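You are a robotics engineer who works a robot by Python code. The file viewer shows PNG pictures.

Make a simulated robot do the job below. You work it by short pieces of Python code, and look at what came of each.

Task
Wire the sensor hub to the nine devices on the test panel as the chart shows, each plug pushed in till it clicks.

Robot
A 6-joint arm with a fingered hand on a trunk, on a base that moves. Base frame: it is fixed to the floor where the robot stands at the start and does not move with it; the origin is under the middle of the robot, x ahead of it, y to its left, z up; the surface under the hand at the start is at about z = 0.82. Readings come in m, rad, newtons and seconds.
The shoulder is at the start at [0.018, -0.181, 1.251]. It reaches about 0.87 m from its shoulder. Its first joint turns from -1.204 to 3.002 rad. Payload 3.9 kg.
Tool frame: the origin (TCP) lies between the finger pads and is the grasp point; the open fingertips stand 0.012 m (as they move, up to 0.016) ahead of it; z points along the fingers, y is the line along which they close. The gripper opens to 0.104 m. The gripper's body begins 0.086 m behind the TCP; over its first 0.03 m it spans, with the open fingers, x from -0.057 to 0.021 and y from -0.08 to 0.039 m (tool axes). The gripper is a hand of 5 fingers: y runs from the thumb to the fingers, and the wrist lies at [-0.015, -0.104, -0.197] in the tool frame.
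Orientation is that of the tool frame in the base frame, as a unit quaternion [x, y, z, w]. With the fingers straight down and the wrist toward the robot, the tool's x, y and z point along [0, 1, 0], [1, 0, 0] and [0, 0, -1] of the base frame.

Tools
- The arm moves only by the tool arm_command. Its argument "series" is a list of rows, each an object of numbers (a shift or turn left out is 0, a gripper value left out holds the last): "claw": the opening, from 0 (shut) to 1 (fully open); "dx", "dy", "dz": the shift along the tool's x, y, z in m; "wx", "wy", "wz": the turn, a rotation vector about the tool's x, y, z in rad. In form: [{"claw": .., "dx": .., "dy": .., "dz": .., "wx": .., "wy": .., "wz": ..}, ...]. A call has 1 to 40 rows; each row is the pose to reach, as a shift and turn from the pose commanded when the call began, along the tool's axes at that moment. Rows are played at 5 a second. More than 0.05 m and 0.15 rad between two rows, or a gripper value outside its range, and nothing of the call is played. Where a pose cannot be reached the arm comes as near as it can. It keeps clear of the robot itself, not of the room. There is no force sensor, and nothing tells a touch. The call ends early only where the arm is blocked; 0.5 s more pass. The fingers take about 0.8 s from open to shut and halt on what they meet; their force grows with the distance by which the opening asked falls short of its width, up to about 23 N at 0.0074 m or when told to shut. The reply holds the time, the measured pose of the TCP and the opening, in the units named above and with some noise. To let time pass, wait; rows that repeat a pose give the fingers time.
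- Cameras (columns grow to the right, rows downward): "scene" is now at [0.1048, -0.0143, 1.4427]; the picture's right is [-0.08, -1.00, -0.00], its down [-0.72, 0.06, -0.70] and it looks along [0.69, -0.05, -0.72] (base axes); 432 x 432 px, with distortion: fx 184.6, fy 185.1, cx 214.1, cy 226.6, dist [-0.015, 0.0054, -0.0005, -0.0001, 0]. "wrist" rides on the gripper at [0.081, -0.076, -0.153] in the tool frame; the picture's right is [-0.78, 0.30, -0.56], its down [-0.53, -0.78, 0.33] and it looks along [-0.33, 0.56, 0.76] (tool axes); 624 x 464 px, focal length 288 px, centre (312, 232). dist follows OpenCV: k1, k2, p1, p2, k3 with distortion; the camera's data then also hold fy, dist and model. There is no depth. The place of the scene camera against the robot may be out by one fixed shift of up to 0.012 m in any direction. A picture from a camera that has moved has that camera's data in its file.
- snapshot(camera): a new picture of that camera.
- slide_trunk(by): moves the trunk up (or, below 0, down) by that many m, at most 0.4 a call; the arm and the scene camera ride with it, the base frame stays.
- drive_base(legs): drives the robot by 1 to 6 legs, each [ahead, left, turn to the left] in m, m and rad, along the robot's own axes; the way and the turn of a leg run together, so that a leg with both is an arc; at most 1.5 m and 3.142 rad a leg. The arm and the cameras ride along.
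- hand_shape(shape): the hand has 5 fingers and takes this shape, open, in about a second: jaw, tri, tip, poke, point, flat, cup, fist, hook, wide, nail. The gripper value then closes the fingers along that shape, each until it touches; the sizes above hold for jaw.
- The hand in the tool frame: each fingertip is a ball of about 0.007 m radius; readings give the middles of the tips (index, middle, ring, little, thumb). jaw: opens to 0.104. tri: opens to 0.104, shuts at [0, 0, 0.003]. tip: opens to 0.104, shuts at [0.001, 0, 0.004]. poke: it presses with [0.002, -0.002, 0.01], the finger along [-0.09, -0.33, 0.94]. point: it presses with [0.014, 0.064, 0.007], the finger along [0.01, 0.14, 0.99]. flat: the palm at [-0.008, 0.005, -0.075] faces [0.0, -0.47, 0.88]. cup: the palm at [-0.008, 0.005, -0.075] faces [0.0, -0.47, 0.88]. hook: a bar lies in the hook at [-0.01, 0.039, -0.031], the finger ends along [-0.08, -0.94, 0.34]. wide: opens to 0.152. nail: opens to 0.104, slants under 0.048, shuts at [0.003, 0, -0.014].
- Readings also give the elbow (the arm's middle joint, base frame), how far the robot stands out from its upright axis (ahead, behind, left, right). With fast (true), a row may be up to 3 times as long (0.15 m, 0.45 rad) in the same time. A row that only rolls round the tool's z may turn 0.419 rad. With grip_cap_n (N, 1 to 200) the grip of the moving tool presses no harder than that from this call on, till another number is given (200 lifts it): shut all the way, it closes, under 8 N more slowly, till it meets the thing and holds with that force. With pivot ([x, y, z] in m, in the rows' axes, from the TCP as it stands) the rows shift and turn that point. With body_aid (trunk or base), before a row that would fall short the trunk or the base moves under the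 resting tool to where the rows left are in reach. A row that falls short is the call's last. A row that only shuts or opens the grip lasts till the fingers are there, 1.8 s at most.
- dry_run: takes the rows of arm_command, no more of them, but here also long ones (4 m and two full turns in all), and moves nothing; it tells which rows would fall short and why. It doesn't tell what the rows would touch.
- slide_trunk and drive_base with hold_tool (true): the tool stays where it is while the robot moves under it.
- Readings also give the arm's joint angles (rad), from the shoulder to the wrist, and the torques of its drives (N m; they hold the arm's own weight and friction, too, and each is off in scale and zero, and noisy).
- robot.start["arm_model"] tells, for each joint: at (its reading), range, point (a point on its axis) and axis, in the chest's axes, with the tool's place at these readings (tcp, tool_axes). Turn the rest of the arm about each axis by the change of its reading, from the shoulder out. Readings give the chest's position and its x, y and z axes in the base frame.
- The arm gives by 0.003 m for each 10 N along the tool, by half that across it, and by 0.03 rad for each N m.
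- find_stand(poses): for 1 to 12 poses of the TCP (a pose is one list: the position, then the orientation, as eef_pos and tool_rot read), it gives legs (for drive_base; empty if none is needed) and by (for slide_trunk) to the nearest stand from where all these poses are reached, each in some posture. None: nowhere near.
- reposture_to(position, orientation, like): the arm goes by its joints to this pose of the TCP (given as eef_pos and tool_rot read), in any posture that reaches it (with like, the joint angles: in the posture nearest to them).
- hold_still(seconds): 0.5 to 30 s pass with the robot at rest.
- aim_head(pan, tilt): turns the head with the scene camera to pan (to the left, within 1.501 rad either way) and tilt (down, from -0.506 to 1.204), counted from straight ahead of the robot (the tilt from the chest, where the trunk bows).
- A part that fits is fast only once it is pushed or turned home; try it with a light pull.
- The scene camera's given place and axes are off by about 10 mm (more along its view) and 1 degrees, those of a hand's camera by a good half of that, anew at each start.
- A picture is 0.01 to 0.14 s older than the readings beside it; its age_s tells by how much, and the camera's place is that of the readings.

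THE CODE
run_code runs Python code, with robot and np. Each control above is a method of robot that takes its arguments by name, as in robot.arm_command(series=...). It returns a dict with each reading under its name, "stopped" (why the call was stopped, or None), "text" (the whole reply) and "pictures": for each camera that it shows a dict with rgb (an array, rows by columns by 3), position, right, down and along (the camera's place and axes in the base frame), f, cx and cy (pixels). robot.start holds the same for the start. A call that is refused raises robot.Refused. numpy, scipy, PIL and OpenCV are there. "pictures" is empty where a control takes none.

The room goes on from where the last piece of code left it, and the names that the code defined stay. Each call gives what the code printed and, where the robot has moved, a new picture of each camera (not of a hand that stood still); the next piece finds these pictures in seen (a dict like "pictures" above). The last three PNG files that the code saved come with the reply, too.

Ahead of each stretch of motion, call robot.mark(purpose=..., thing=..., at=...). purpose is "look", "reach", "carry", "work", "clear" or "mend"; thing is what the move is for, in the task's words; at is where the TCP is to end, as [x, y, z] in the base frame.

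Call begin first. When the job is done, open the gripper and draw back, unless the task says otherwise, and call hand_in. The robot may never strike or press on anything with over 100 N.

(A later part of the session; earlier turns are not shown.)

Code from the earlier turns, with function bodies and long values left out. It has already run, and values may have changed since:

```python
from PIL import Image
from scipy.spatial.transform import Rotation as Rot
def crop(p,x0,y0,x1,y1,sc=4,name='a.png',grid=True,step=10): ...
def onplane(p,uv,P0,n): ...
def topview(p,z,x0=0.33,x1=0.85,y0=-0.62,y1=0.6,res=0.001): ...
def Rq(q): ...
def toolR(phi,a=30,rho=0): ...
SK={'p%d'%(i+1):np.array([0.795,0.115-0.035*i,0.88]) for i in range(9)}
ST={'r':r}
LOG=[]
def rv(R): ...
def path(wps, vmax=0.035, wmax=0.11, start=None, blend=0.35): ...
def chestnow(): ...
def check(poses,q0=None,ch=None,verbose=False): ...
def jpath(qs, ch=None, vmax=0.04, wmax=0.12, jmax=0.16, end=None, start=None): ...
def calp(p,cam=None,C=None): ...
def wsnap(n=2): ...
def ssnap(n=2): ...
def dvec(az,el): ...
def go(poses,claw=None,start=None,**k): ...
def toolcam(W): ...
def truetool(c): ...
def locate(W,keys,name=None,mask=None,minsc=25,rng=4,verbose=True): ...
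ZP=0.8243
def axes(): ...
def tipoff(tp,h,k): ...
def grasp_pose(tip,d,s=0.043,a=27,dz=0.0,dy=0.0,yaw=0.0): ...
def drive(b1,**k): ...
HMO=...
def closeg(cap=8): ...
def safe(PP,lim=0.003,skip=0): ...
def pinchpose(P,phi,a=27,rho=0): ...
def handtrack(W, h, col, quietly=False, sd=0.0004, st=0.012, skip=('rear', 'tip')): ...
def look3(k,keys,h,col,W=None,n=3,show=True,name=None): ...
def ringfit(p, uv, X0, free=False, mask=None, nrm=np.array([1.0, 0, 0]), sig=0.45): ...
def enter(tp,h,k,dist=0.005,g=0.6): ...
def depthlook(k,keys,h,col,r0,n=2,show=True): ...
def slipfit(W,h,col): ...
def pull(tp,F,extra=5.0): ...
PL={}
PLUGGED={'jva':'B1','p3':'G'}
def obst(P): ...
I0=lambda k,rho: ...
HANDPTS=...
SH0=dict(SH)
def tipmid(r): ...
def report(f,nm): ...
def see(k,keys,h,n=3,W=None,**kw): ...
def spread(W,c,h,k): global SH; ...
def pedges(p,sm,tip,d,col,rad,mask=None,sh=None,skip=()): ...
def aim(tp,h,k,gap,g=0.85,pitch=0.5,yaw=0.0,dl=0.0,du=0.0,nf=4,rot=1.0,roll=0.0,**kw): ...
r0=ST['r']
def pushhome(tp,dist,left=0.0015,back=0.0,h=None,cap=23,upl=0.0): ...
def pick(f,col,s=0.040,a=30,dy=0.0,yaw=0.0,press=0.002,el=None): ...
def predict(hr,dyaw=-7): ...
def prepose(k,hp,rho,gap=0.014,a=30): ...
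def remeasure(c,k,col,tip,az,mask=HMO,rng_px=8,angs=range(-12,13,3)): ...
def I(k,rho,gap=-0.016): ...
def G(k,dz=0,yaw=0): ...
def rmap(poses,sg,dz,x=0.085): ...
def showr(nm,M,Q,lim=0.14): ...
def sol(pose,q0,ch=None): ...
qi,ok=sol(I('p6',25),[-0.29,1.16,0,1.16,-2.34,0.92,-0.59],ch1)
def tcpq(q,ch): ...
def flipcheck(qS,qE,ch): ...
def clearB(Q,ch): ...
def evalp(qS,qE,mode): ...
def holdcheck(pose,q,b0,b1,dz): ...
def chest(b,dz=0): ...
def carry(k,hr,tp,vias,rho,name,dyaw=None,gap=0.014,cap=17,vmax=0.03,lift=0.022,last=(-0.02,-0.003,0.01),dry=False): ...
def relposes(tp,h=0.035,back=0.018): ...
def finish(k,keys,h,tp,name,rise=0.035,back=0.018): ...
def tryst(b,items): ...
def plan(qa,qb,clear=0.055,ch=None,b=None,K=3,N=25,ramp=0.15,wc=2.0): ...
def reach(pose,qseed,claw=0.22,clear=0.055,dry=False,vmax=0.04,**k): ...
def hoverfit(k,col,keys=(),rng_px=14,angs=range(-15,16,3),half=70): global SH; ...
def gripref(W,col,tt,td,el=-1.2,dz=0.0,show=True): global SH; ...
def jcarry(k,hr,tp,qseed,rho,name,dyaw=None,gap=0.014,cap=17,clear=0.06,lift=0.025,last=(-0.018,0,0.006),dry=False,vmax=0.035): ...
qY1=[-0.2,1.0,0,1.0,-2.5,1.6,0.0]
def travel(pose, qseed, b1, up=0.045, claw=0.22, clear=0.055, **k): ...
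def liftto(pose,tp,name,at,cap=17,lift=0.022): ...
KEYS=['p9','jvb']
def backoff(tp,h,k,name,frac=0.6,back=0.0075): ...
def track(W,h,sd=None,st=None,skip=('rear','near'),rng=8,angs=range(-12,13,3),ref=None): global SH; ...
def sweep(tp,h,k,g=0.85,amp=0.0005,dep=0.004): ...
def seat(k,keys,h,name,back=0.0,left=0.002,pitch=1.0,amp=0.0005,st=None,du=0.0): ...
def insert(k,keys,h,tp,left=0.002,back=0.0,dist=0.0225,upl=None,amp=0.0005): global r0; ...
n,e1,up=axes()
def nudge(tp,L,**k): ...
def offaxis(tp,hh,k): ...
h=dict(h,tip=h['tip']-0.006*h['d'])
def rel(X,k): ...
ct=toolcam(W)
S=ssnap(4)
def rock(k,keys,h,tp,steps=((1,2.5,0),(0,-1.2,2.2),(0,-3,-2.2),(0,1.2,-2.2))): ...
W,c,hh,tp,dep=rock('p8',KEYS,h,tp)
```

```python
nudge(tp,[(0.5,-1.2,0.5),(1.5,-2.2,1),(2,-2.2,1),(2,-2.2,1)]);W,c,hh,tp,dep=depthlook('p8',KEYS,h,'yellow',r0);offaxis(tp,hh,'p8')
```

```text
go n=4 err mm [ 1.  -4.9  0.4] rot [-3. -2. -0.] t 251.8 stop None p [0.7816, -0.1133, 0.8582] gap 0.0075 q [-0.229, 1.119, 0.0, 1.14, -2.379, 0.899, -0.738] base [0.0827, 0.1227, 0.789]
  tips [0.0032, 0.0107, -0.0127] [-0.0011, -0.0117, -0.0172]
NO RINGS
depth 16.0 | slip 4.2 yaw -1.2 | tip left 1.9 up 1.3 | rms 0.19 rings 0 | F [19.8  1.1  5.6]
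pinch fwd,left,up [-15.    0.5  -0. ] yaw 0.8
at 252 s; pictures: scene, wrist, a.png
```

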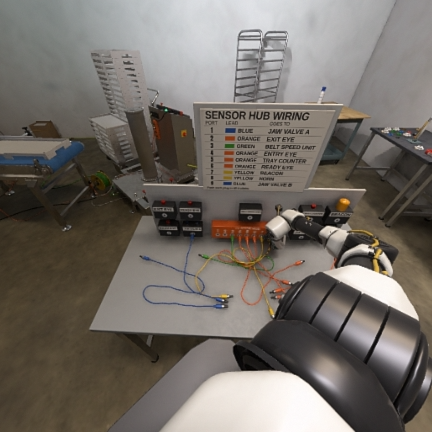

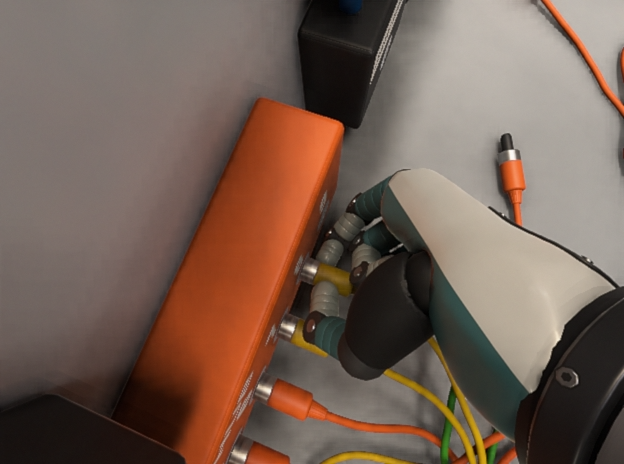

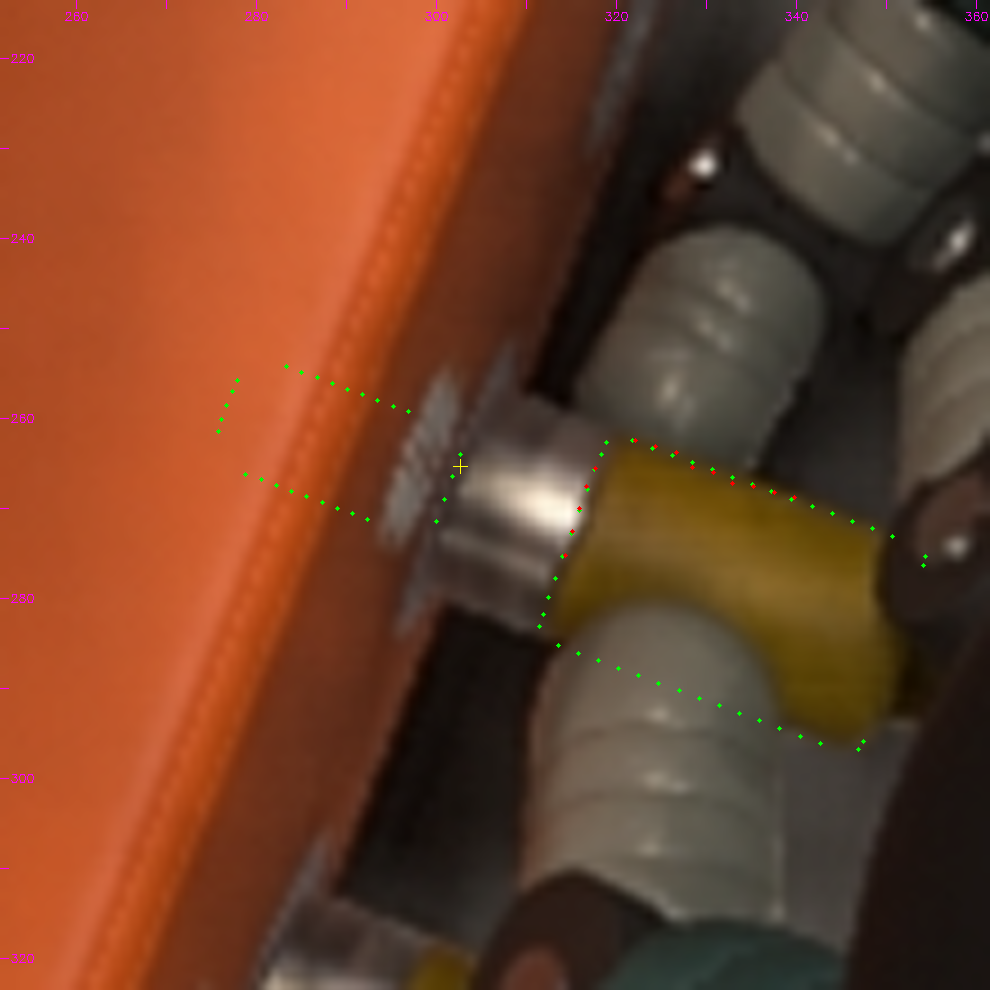

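```python
def pull(tp,F,extra=5.0):
    n,e1,up=axes();p0,R0=tp;D=(F[0]+extra)/1750.;s=-F[1]/2000.*e1-(F[2]+1)/2500.*up
    return go([(p0-x*D*n+x*s,R0) for x in(0.4,0.8,1.0)],start=tp)
W,c,tp=finish('p8',KEYS,h,tp,'Y1',0.033,0.015)
crop(W,190,215,350,445,5,'b.png')
S=ssnap(4);Image.fromarray(topview(calp(S),0.822,0.38,0.70,-0.12,0.46,0.0005)).save('c.png')
```

```text
go n=3 err mm [-11.1  -3.1  -3.9] rot [-2. -2. 10.] t 252.9 stop None p [0.7786, -0.113, 0.8586] gap 0.0072 q [-0.283, 1.147, 0.0, 1.19, -2.379, 0.885, -0.681] base [0.0831, 0.1225, 0.789]
depth 16.2 | slip 0.9 yaw -1.8 | tip left 2.8 up 2.5 | rms 0.36 rings 1 | F [-7.   2.9  5. ]
go n=5 err mm [ 2.8 -4.2 -0.5] rot [-1. -1. -3.] t 255.1 stop None p [0.7596, -0.1255, 0.8884] gap 0.023 q [-0.559, 1.379, 0.0, 1.326, -2.218, 0.78, -0.469] base [0.0828, 0.1226, 0.789]
HELD, released
rings {'p9': 0.01, 'jvb': 0.01} e [ 0.6 -1.1  0.9  0.2  0.3  0.4]
at 255 s; pictures: scene, wrist, a.png, b.png, c.png
```

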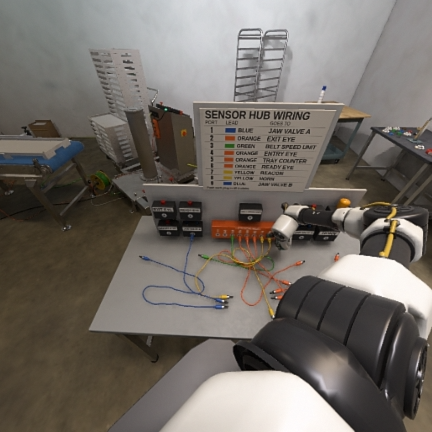

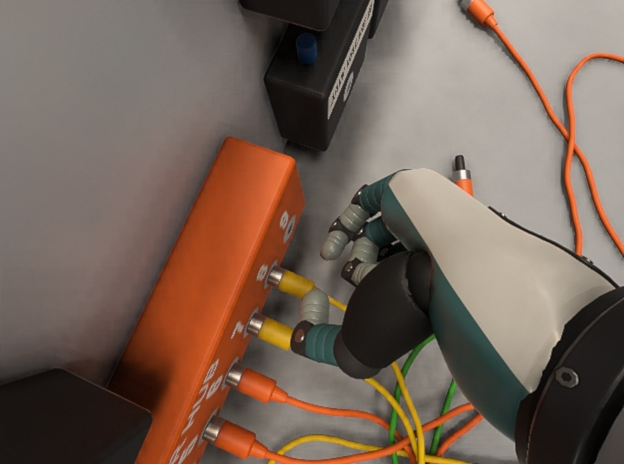

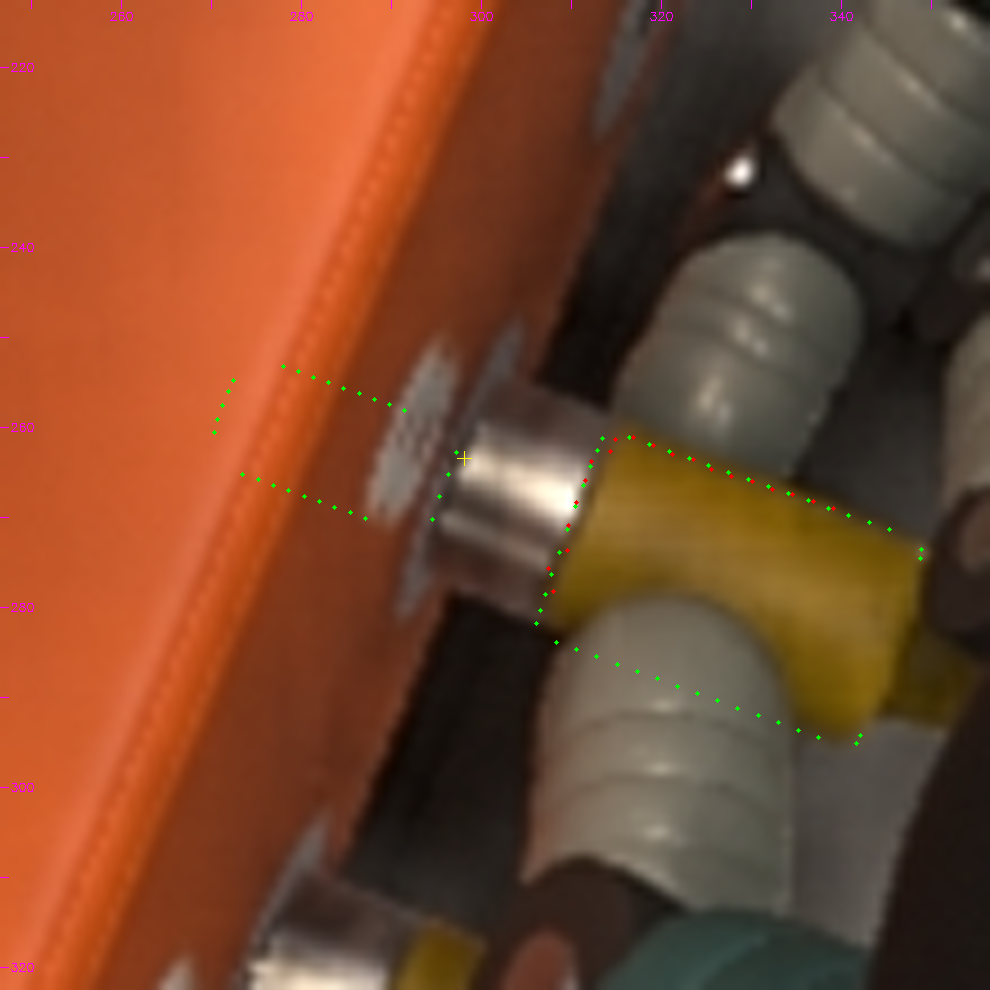

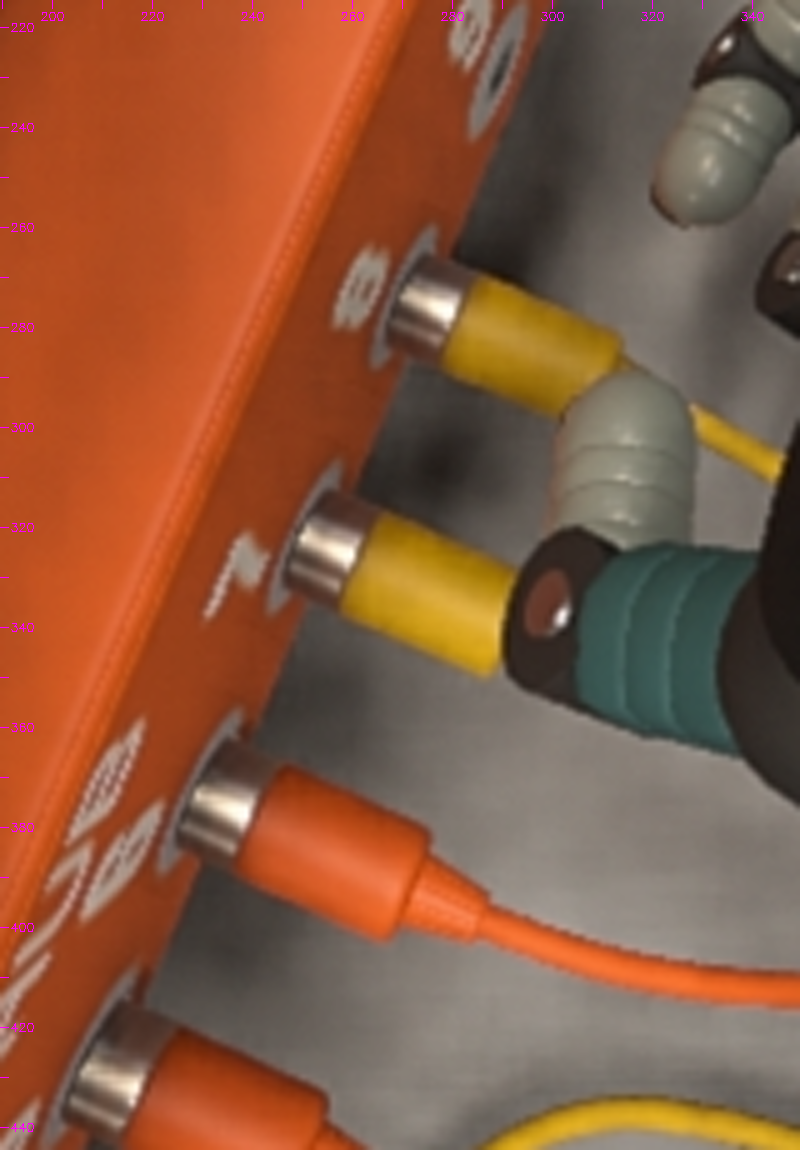

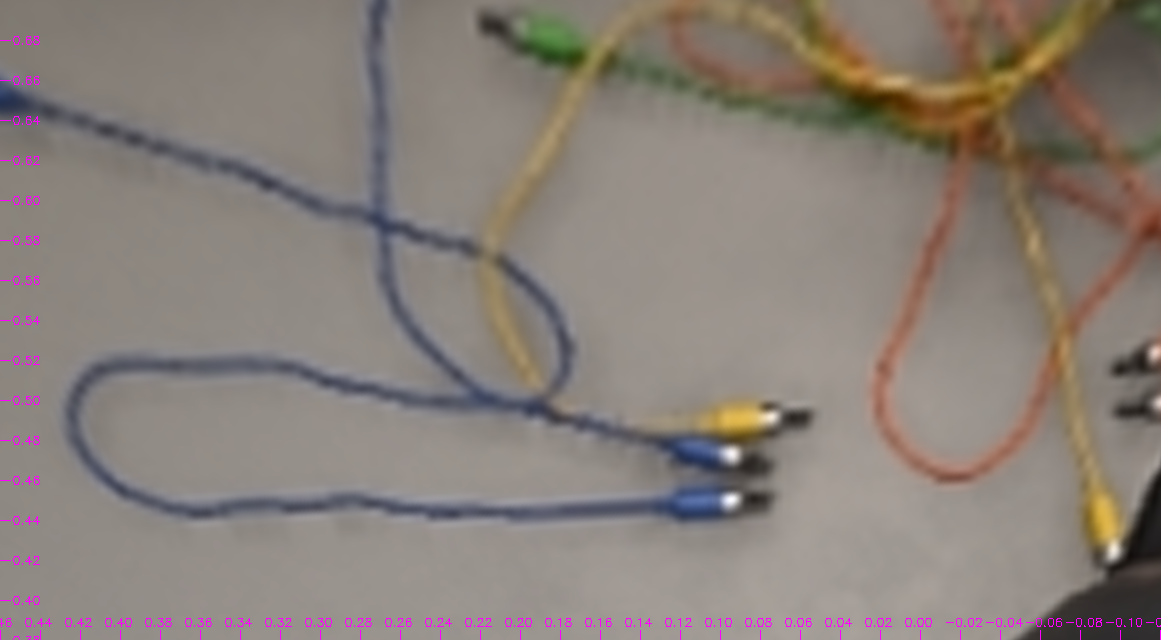

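```python
seen_=set()
for r in LOG:
    if 'fingertips' in r:
        key=(r.get('shape'),round(r['finger_gap']/0.003))
        if key not in seen_: seen_.add(key);print(r['time_s'],r.get('shape'),r['finger_gap'],r['fingertips'])
Sc=calp(S);crop(S,205,285,245,315,24,'a.png')
for k,t,az in[('Y1b',(0.491,0.054),-90),('B2a',(0.467,0.074),-103),('B2b',(0.450,0.074),-90)]: PL[k]=(np.array([*t,ZP]),dvec(np.radians(az),0))
for y_ in(0.36,0.40,0.44,0.48):
    for hd in(45,50,55):
        g0=G('B2b');q=tryst([0.088,y_,np.radians(hd)],[(G('B2b',0.06),qY1),(g0,qY1),((g0[0]+[-0.035,0,0],g0[1]),qY1),((g0[0]+[-0.035,0,0.06],g0[1]),qY1)])
```

```text
6.6 tip 0.1042 [[-0.0001, 0.0581, 0.0028], [-0.0089, -0.0039, -0.0471], [-0.0252, -0.0074, -0.0553], [-0.037, -0.0091, -0.0619], [0.0002, -0.0599, 0.0019]]
11.2 tip 0.0335 [[-0.0003, 0.0245, 0.0043], [-0.0089, -0.0039, -0.0471], [-0.0252, -0.0074, -0.0553], [-0.0378, -0.0086, -0.0604], [-0.0003, -0.0252, 0.0032]]
17.4 tip 0.0095 [[0.0021, 0.0071, 0.0017], [-0.0098, -0.0036, -0.0527], [-0.0255, -0.0071, -0.0604], [-0.0353, -0.0066, -0.066], [-0.0003, -0.0065, 0.0001]]
18.8 tip 0.0297 [[-0.0002, 0.0211, 0.0045], [-0.0091, -0.0038, -0.0479], [-0.0249, -0.0063, -0.0562], [-0.0369, -0.0076, -0.0624], [0.0004, -0.0236, 0.0029]]
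20.9 tip 0.0137 [[-0.0007, 0.0141, 0.0036], [-0.0091, -0.0038, -0.0479], [-0.0253, -0.0071, -0.0554], [-0.0369, -0.0076, -0.0624], [0.0017, -0.016, 0.0032]]
30.0 tip 0.0107 [[0.0014, 0.0111, 0.0042], [-0.0078, -0.0025, -0.0536], [-0.0246, -0.0053, -0.0633], [-0.0368, -0.0068, -0.0677], [0.0022, -0.0138, 0.0033]]
40.7 nail 0.1014 [[0.0005, 0.057, 0.0035], [-0.0094, -0.0029, -0.0479], [-0.0251, -0.0067, -0.0548], [-0.0356, -0.0083, -0.0623], [0.0003, -0.0583, 0.0021]]
42.8 nail 0.0264 [[0.0017, 0.0203, -0.0135], [-0.0094, -0.0029, -0.0479], [-0.0251, -0.0067, -0.0548], [-0.0356, -0.0083, -0.0623], [0.0022, -0.0203, -0.0147]]
48.0 nail 0.0108 [[0.0042, 0.011, -0.0136], [-0.0094, -0.0045, -0.0504], [-0.0243, -0.0068, -0.0582], [-0.0361, -0.0082, -0.0648], [0.0021, -0.0139, -0.016]]
49.4 nail 0.0092 [[0.0023, 0.0112, -0.0136], [-0.0079, -0.003, -0.0559], [-0.0251, -0.0062, -0.0632], [-0.0359, -0.0066, -0.0679], [0.0031, -0.0141, -0.015]]
60.2 nail 0.0064 [[0.0037, 0.0096, -0.0131], [-0.009, -0.0021, -0.0596], [-0.0245, -0.0033, -0.0649], [-0.0376, -0.0048, -0.07], [0.0019, -0.0134, -0.0147]]
61.9 nail 0.0236 [[0.0015, 0.0187, -0.0131], [-0.0085, -0.0043, -0.048], [-0.0248, -0.0075, -0.0546], [-0.0358, -0.0084, -0.0624], [0.0019, -0.0192, -0.0147]]
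67.1 nail 0.019 [[0.0034, 0.0137, -0.0153], [-0.0085, -0.0043, -0.048], [-0.0248, -0.0075, -0.0546], [-0.0358, -0.0084, -0.0624], [0.0019, -0.0192, -0.0147]]
68.5 nail 0.0287 [[0.0019, 0.0224, -0.0132], [-0.0085, -0.0043, -0.048], [-0.0248, -0.0075, -0.0546], [-0.0358, -0.0084, -0.0624], [0.0019, -0.0192, -0.0147]]
160.9 nail 0.0205 [[0.0033, 0.0166, -0.0138], [-0.0084, -0.0029, -0.0467], [-0.0255, -0.0066, -0.0556], [-0.0369, -0.0081, -0.0623], [0.0029, -0.0178, -0.0153]]
[0.088 0.36 ] 45 ok m0.10 q2 1.00 cl0.145 | ok m0.10 q2 0.82 cl0.108 | ok m0.13 q2 0.82 cl0.105 | ok m0.16 q2 1.01 cl0.158
[0.088 0.36 ] 50 ok m0.30 q2 1.13 cl0.143 | ok m0.22 q2 0.90 cl0.106 | ok m0.26 q2 0.89 cl0.102 | ok m0.37 q2 1.14 cl0.156
[0.088 0.36 ] 55 ok m0.26 q2 1.27 cl0.142 | ok m0.36 q2 0.96 cl0.104 | ok m0.40 q2 0.95 cl0.101 | ok m0.18 q2 1.28 cl0.155
[0.088 0.4  ] 45 ok m0.25 q2 1.12 cl0.146 | ok m0.20 q2 0.91 cl0.110 | ok m0.24 q2 0.91 cl0.107 | ok m0.34 q2 1.15 cl0.160
[0.088 0.4  ] 50 ok m0.31 q2 1.26 cl0.145 | ok m0.33 q2 0.97 cl0.108 | ok m0.38 q2 0.97 cl0.105 | ok m0.20 q2 1.30 cl0.159
[0.088 0.4  ] 55 NO m0.00 q2 1.51 cl0.130 | ok m0.41 q2 1.03 cl0.107 | ok m0.33 q2 1.02 cl0.103 | NO m0.05 q2 1.35 cl0.153
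[0.088 0.44 ] 45 ok m0.38 q2 1.25 cl0.149 | ok m0.29 q2 0.98 cl0.110 | ok m0.35 q2 0.98 cl0.109 | ok m0.24 q2 1.30 cl0.163
[0.088 0.44 ] 50 ok m0.04 q2 1.45 cl0.149 | ok m0.43 q2 1.03 cl0.110 | ok m0.36 q2 1.04 cl0.107 | NO m0.00 q2 1.52 cl0.156
[0.088 0.44 ] 55 NO m0.00 q2 1.59 cl0.107 | ok m0.30 q2 1.08 cl0.110 | ok m0.21 q2 1.07 cl0.107 | NO m0.00 q2 1.70 cl0.120
[0.088 0.48 ] 45 ok m0.18 q2 1.37 cl0.152 | ok m0.39 q2 1.03 cl0.110 | ok m0.41 q2 1.05 cl0.110 | NO m0.00 q2 1.53 cl0.165
[0.088 0.48 ] 50 NO m0.00 q2 1.63 cl0.100 | ok m0.37 q2 1.08 cl0.110 | ok m0.26 q2 1.09 cl0.110 | NO m0.00 q2 1.64 cl0.116
[0.088 0.48 ] 55 NO m0.00 q2 1.57 cl0.103 | ok m0.21 q2 1.10 cl0.110 | ok m0.12 q2 1.10 cl0.110 | NO m0.00 q2 1.67 cl0.118
at 255 s; pictures: a.png
```

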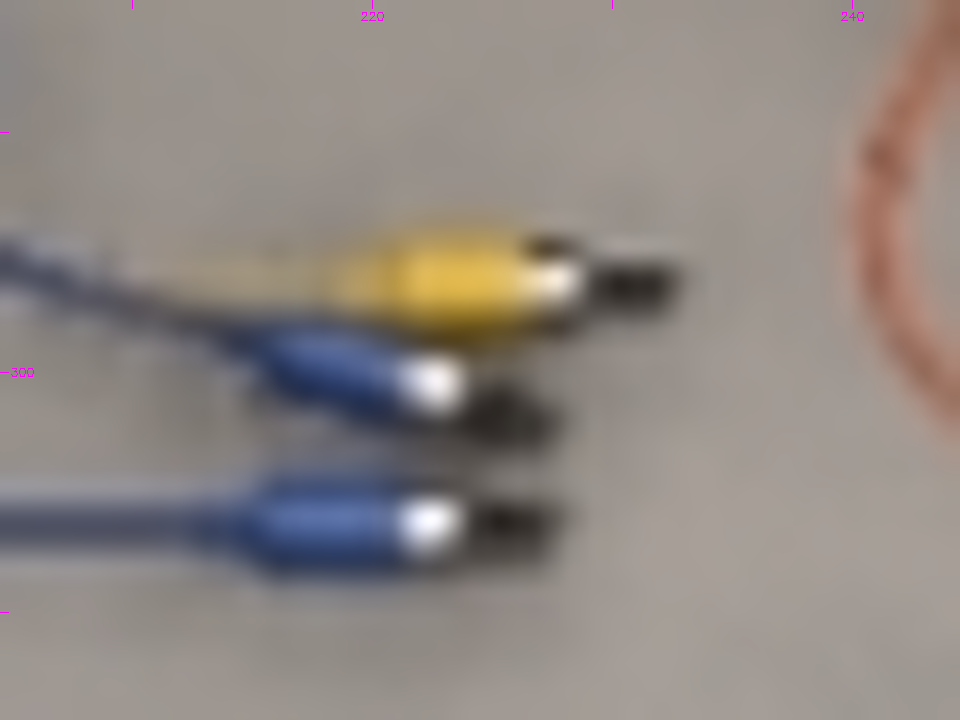

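```python
IDX=np.array([0.0005,0.057,0.0035]);THB=np.array([0.0003,-0.0583,0.0021])
def fingerpose(P,az,f=IDX,a=28,rho=0):
    R=toolR(az,a,rho);return np.array(P)-R@f,R
hov=fingerpose([0.4625,0.112,0.8265+0.03],-90)
b1=[0.088,0.42,np.radians(47)]
q=tryst(b1,[(hov,qY1),(fingerpose([0.4625,0.112,0.8265],-90),qY1),(fingerpose([0.428,0.112,0.8265],-90),qY1),((hov[0]+[0,0,0.025],hov[1]),qY1)])
HANDPTS+= [(tuple(IDX),0.007),(tuple(THB),0.007)]
robot.mark(purpose='reach',thing='second blue lead',at=hov[0].tolist())
travel(hov,qY1,b1,up=0.025,claw=1.0,clear=0.05)
W=wsnap(2);c=locate(W,[x for x in SK if x not in PLUGGED],mask=HMO);tp=truetool(c);print(ST['r']['fingertips'])
Image.fromarray(topview(c,0.8243,0.38,0.62,-0.02,0.26,0.0003)).save('a.png')
```

```text
[0.088 0.42 ] 47 ok m0.22 q2 1.09 cl0.087 | ok m0.21 q2 0.99 cl0.090 | ok m0.27 q2 1.02 cl0.119 | ok m0.26 q2 1.19 cl0.086
via [ 0.507 -0.201  0.883] [-0.53  1.19  0.    1.3  -1.81  1.75  0.69]
plan: short 0.007 len 0.28 z 0.883..0.908
15 {'ok': True, 'marg': np.float64(0.26), 'step': np.float64(0.1), 'arm': np.float64(0.076), 'hand': np.float64(0.026), 'q': array([-0.53,  1.19,  0.  ,  1.3 , -1.81,  1.75,  0.69])}
go n=15 err mm [ 1.4  2.  -2.4] rot [-4. -2. -2.] t 259.2 stop None p [0.5051, -0.2034, 0.885] gap 0.0903 q [-0.56, 1.215, 0.0, 1.335, -1.787, 1.731, 0.719] base [0.0828, 0.1226, 0.787]
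drive clear [0.087 0.059] max base x 0.088 tcp ends [0.519 0.112 0.887]
t 262.1 stop None p [0.5221, 0.1101, 0.8842] gap 0.0903 q [-0.559, 1.215, 0.0, 1.337, -1.787, 1.731, 0.719] base [0.092, 0.418, 0.825]
NO RINGS
[[-0.0005, 0.058, 0.0024], [-0.0096, -0.0034, -0.0467], [-0.0257, -0.0068, -0.0546], [-0.0359, -0.0084, -0.0616], [0.0004, -0.0591, 0.001]]
at 262 s; pictures: scene, wrist, a.png
```

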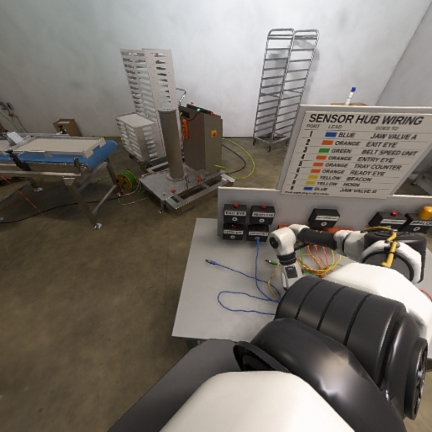

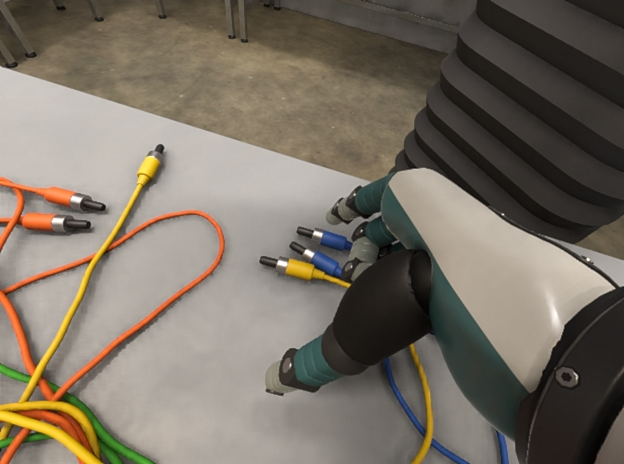

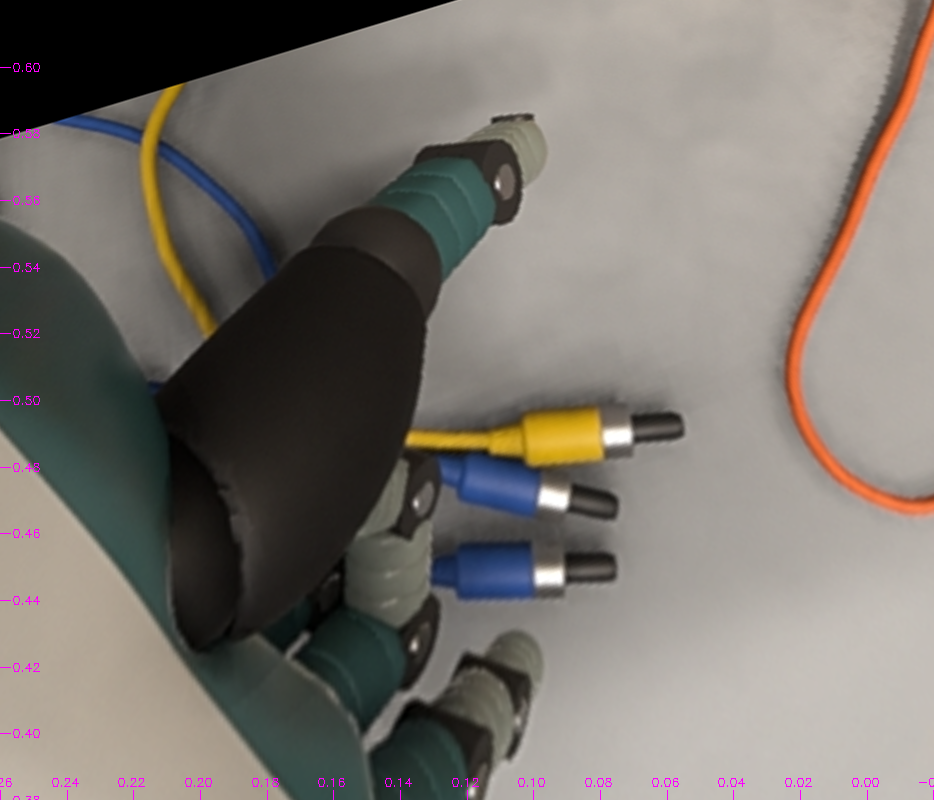

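```python
SH=dict(SH0)
remeasure(c,'Y1b','yellow',(0.4925,0.055),-87,mask=None);remeasure(c,'B2a','blue',(0.468,0.075),-103,mask=None);remeasure(c,'B2b','blue',(0.450,0.075),-88,mask=None)
t,d=PL['B2b'];P=t-0.039*d;P0=np.array([P[0]+0.0128,P[1],0.8262]);P1=P0+[-0.036,0,0];print(P0)
PP=path([fingerpose(P0+[0,0,0.02],-90),fingerpose(P0+[0,0,0.008],-90)],vmax=0.016,start=tp)+[fingerpose(P0+x,-90) for x in([0,0,0.003],[-0.001,0,0],[-0.006,0,0],[-0.014,0,0],[-0.022,0,0],[-0.03,0,0],[-0.035,0,0],[-0.036,0,0.001])]
PL['B2b']=(t+[-0.034,0,0],d);hov=G('B2b',0.032)
P2=fingerpose(P1+[0.003,0,0.012],-90);P3=fingerpose(P1+[0.0,0,0.032],-90);P4=path([hov],vmax=0.02,start=P3)
cl=[1.0]*(len(PP)+2)+list(np.linspace(0.7,0.22,3))+[0.22]*(len(P4)-2);PP+=[P2,P3]+P4+[hov];HANDPTS=HANDPTS[:8];print(len(PP),len(cl),check(PP))
robot.mark(purpose='work',thing='slide the blue plug clear of its neighbours',at=fingerpose(P1,-90)[0].tolist())
r=go(PP,claw=cl,start=tp)
W,c,f=hoverfit('B2b','blue',rng_px=22,angs=range(-30,31,3))
```

```text
plug [0.4923 0.0552 0.8235] z30 0.8239 [-85.7  -0.7] n 65 rms 0.41 sc 2800 | in tool mid [-16.1  32.   59.3] [ 0.874 -0.07   0.481]
plug [0.4674 0.0751 0.8238] z30 0.8246 [-104.1   -1.6] n 68 rms 0.29 sc 2739 | in tool mid [-32.4  44.7  49.6] [0.842 0.247 0.48 ]
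plug [0.4496 0.0752 0.8235] z30 0.8242 [-89.5  -1.3] n 70 rms 0.14 sc 2497 | in tool mid [-33.7  72.1  49.3] [ 0.871 -0.006  0.491]
[0.462  0.1142 0.8262]
22 22 {'ok': True, 'marg': np.float64(0.2), 'step': np.float64(0.11), 'arm': np.float64(0.087), 'hand': np.float64(0.02), 'q': array([-0.75,  1.1 ,  0.  ,  1.56, -1.88,  1.61,  0.92])}
go n=22 err mm [-0.4 -2.4 -0.8] rot [ 1.  3. -5.] t 267.3 stop None p [0.4136, 0.1139, 0.8475] gap 0.0228 q [-0.752, 1.105, 0.0, 1.585, -1.873, 1.613, 0.949] base [0.092, 0.4179, 0.825]
NO RINGS
plug [0.4054 0.0817 0.8238] z30 0.8243 [-103.9   -0.9] n 48 rms 0.14 sc 2068 | in tool mid [-15.7  -1.3  16. ] [0.834 0.244 0.495]
at 267 s; pictures: scene, wrist, a.png
```

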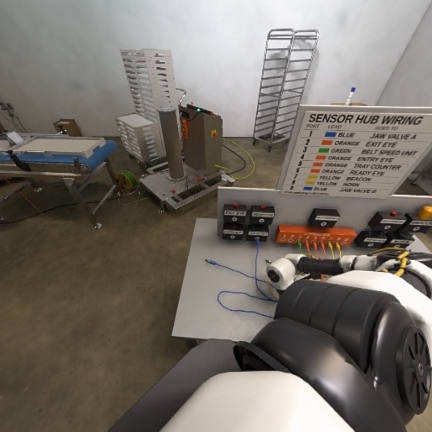

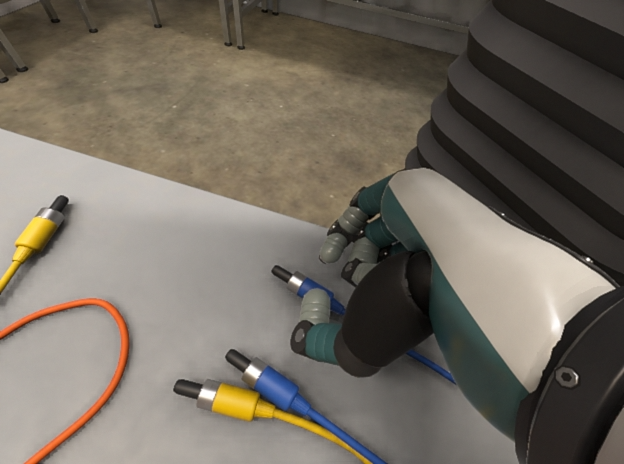

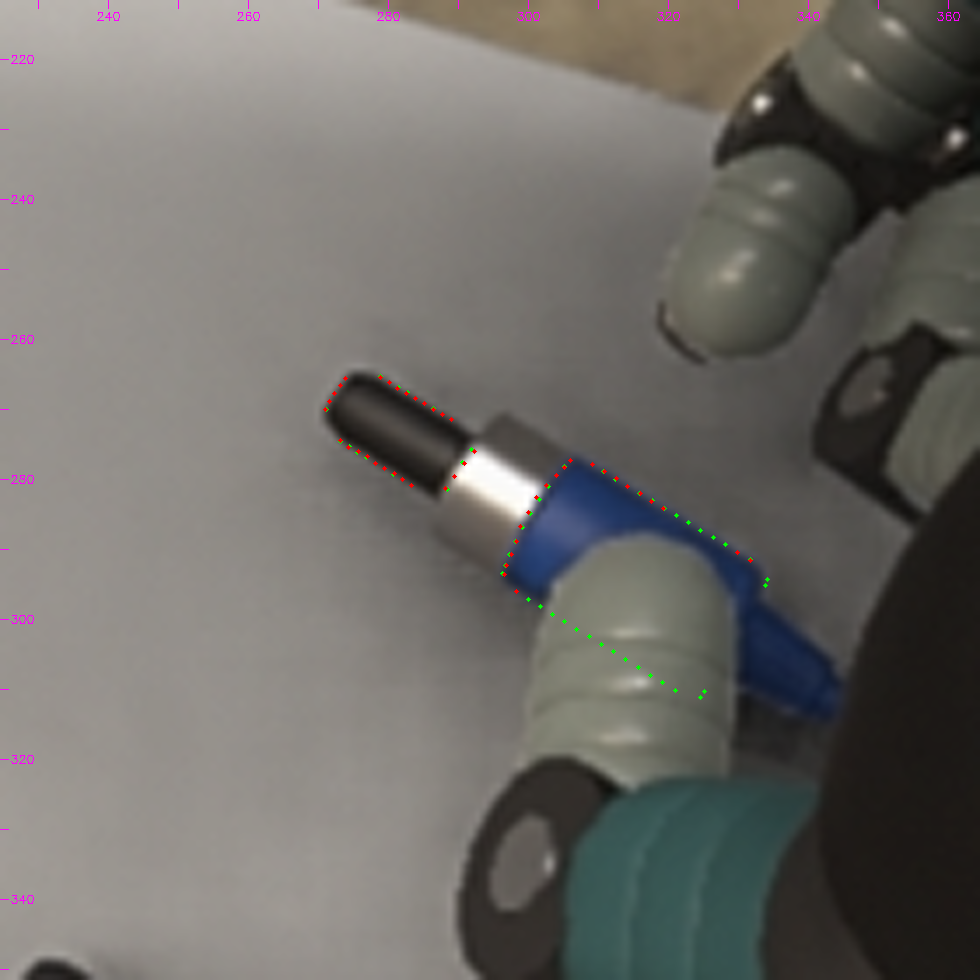

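```python
def descend(f,dy=0.0,s=0.043,a=27,press=0.002,yaw=0.0):
    tip=f['tip'].copy();d=f['d']*[1,1,0];d/=np.linalg.norm(d);tip[2]=f['tip'][2]-0.03*f['d'][2]
    gp,gR=grasp_pose(tip,d,s=s,a=a,dy=dy,yaw=yaw);tp=f['tp'];h=tp[0][2]-gp[2];w=rv(tp[1].T@gR);e=gp-tp[0];m=int(np.ceil(max(np.linalg.norm(w)/0.12,np.linalg.norm(e[:2])/0.012,1)));h1=min(0.024,h-0.001)
    PP=[(tp[0]+e*[1,1,0]*u+[0,0,(h1-h)*u],tp[1]@Rot.from_rotvec(w*u).as_matrix()) for u in np.arange(1,m+1)/m]
    PP+=[(gp+[0,0,x],gR) for x in[x for x in(0.015,0.007,0.002) if x<h1-0.002]+[-press,-press]];ck=check(PP);assert ck['ok'] and ck['marg']>0.05 and ck['arm']>0.005,ck
    r=go(PP,start=tp);print('  tips',r['fingertips'][0],r['fingertips'][4],'tq',r['joint torques']);return gp,gR
remeasure(c,'Y1b','yellow',PL['Y1b'][0],-86);remeasure(c,'B2a','blue',PL['B2a'][0],-104)
robot.mark(purpose='reach',thing='second blue lead',at=grasp_pose(f['tip'],f['d'],s=0.04,a=29)[0].tolist())
hr,tp=pick(f,'blue',a=29,yaw=0,s=0.041)
```

```text
plug [0.4937 0.0571 0.8229] z30 0.8229 [-84.4   0.1] n 69 rms 0.47 sc 2800 | in tool mid [  4.2 -76.6  29.5] [ 0.864 -0.093  0.494]
plug [0.4687 0.0771 0.8232] z30 0.8237 [-102.6   -0.9] n 59 rms 0.31 sc 2798 | in tool mid [-12.1 -63.7  19. ] [0.839 0.221 0.498]
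go n=8 err mm [-0.1  0.7 -1.5] rot [-2. -5.  5.] t 269.3 stop None p [0.4126, 0.1179, 0.8141] gap 0.0235 q [-0.651, 0.99, 0.0, 1.379, -1.824, 1.607, 0.946] base [0.092, 0.4179, 0.825]
  tips [0.0034, 0.0176, -0.0134] [0.0017, -0.0197, -0.0153] tq [-0.64, 11.42, 0.15, 2.04, 0.82, 0.53, 0.04]
  F [ 0.4  0.3 -0.8]
closed gap 0.0099 [0.0028, 0.0115, -0.0138] [0.0032, -0.0142, -0.0147]
in hand tip [37.9 -2.7  8.7] mid [  5.1  -2.5 -10.6] yaw -0.2 tilt 30.4 n 52 rms 0.24 sd 0.8
ref tip [37.7 -2.4  9.2] s 41.8 axis-tips [-1.4 -0.8  2.3] yaw -0.4 tilt 30.4 n 52 rms 0.25 sd [0.12 0.19 0.35]
  shape {'s1': 16.58, 's2': 25.16, 'rb': 7.35, 'rp': 3.92}
at 271 s; pictures: scene, wrist, a.png
```

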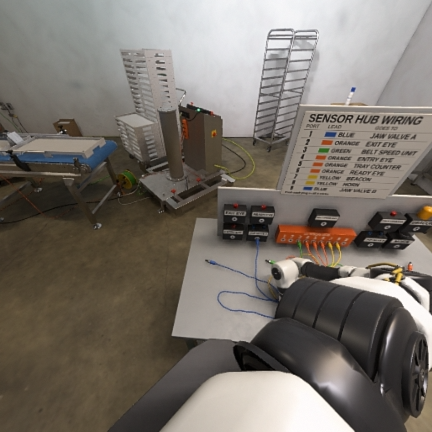

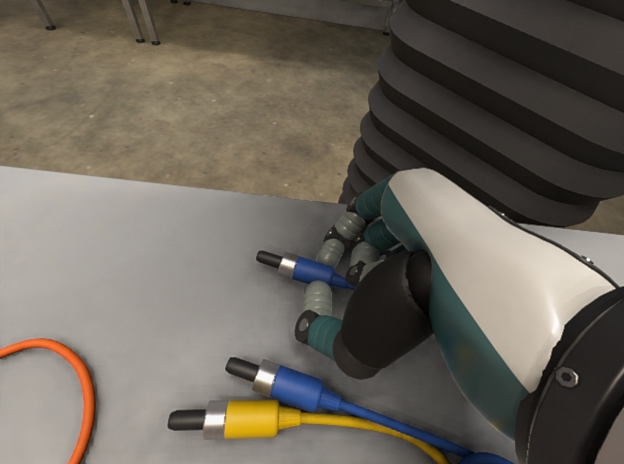

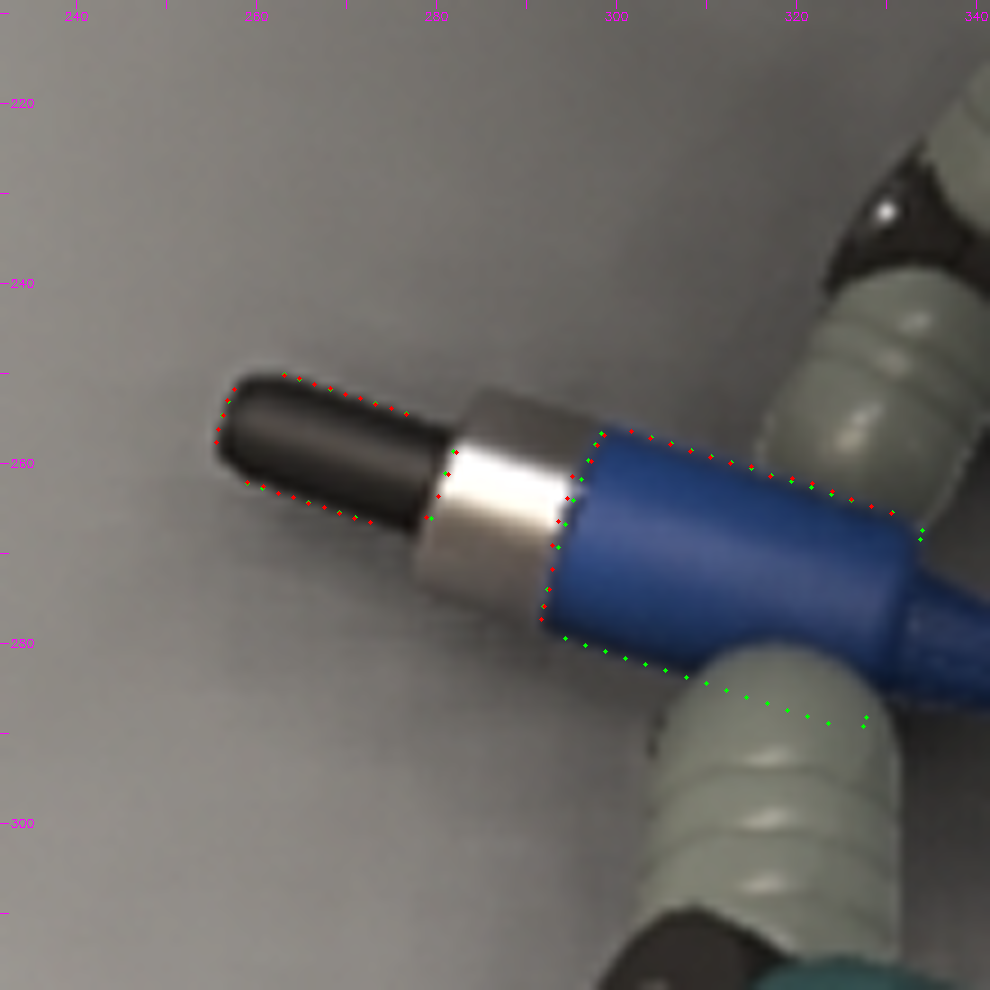

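```python
def jlift(pose,tp,name,at,qseed=None,cap=17,lift=0.025,clear=0.06):
    q=np.array(ST['r']['joint angles']);c0=tcpq(q,chestnow());qa=sol((c0[0]+[0,0,lift],c0[1]),q)[0];qe,ok=sol(pose,q if qseed is None else qseed);assert ok
    PP,Qs=jpath([q]+list(plan(qa,qe,clear)[::3]),end=pose,start=tp,vmax=0.035,wmax=0.13);ck=check(PP[1:]);print(len(PP),ck)
    assert ck['ok'] and ck['marg']>0.06 and ck['arm']>0.015 and ck['hand']>0.004 and len(PP)<=40 and np.abs(ck['q']-qe).max()<0.1
    robot.mark(purpose='carry',thing=name,at=list(map(float,at)));return go(PP,claw=0.0,start=tp,grip_cap_n=cap)
jlift(pinchpose([0.635,0.17,0.905],-35,29,6),tp,'blue lead to hub port 9',I('p9',25,0.014)[0],qY1)
drive(np.array([0.088,0.085,np.radians(45.5)]))
W=wsnap(2);h=track(W,predict(hr,-3));tp=truetool(calp(W))
S=ssnap(3);Image.fromarray(topview(calp(S),0.822,0.34,0.82,-0.3,0.58,0.0007)).save('b.png')
hp=jcarry('p9',h,tp,qi,25,'blue lead to hub port 9',dyaw=np.degrees(np.arcsin(h['d'][1])),lift=0,clear=0.05)
KEYS=['jvb','horn','tray']
W,c,h,tp=see('p9',KEYS,hp,n=1)
```

```text
plan: short 0.000 len 0.24 z 0.842..0.895
13 {'ok': True, 'marg': np.float64(0.25), 'step': np.float64(0.12), 'arm': np.float64(0.1), 'hand': np.float64(0.04), 'q': array([-0.36,  1.15,  0.  ,  1.59, -2.47,  1.76,  0.12])}
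go n=13 err mm [-0.8  0.9  1.5] rot [ 0.  4. -4.] t 274.2 stop None p [0.6381, 0.1663, 0.8936] gap 0.0075 q [-0.36, 1.15, 0.0, 1.597, -2.47, 1.766, 0.124] base [0.092, 0.4179, 0.825]
drive clear [0.102 0.085] max base x 0.092 tcp ends [ 0.624 -0.182  0.898]
t 277.6 stop None p [0.6196, -0.1871, 0.894] gap 0.0075 q [-0.354, 1.147, 0.0, 1.597, -2.471, 1.77, 0.122] base [0.0785, 0.0803, 0.784]
track tip [38.1 -0.7  9.1] s 41.5 axis-tips [-1.4 -1.1  2.5] yaw 2.8 tilt 30.1 n 47 rms 0.19 sd [0.25 0.19 0.31]
   tip off ref plane -0.3
plan: short 0.000 len 0.12 z 0.862..0.898
9 {'ok': True, 'marg': np.float64(0.43), 'step': np.float64(0.22), 'arm': np.float64(0.097), 'hand': np.float64(0.03), 'q': array([-0.41,  1.19,  0.  ,  1.3 , -2.41,  0.85, -0.51])}
go n=9 err mm [-0.9 -0.9 -0.5] rot [ 1.  3. -1.] t 279.8 stop None p [0.7414, -0.1535, 0.8561] gap 0.0075 q [-0.421, 1.199, 0.0, 1.323, -2.41, 0.867, -0.487] base [0.0785, 0.0804, 0.784]
[0.0041, 0.0103, -0.0136] [0.0031, -0.0135, -0.0148]
track tip [38.   0.1  9.2] s 41.5 axis-tips [-1.4 -1.2  2.6] yaw 3.9 tilt 30.2 n 47 rms 0.17 sd [0.24 0.19 0.3 ]
   tip off ref plane -0.1
rings {'jvb': 0.01, 'p9': 0.01} e [ 0.6 -1.5  1.3  0.5  0.2 -0.3] sd z 0.3
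tip vs p9: gap 11.3 left -3.7 up -2.1 | axis yaw -1.0 pitch -0.1
at 280 s; pictures: scene, wrist, b.png, a.png
```

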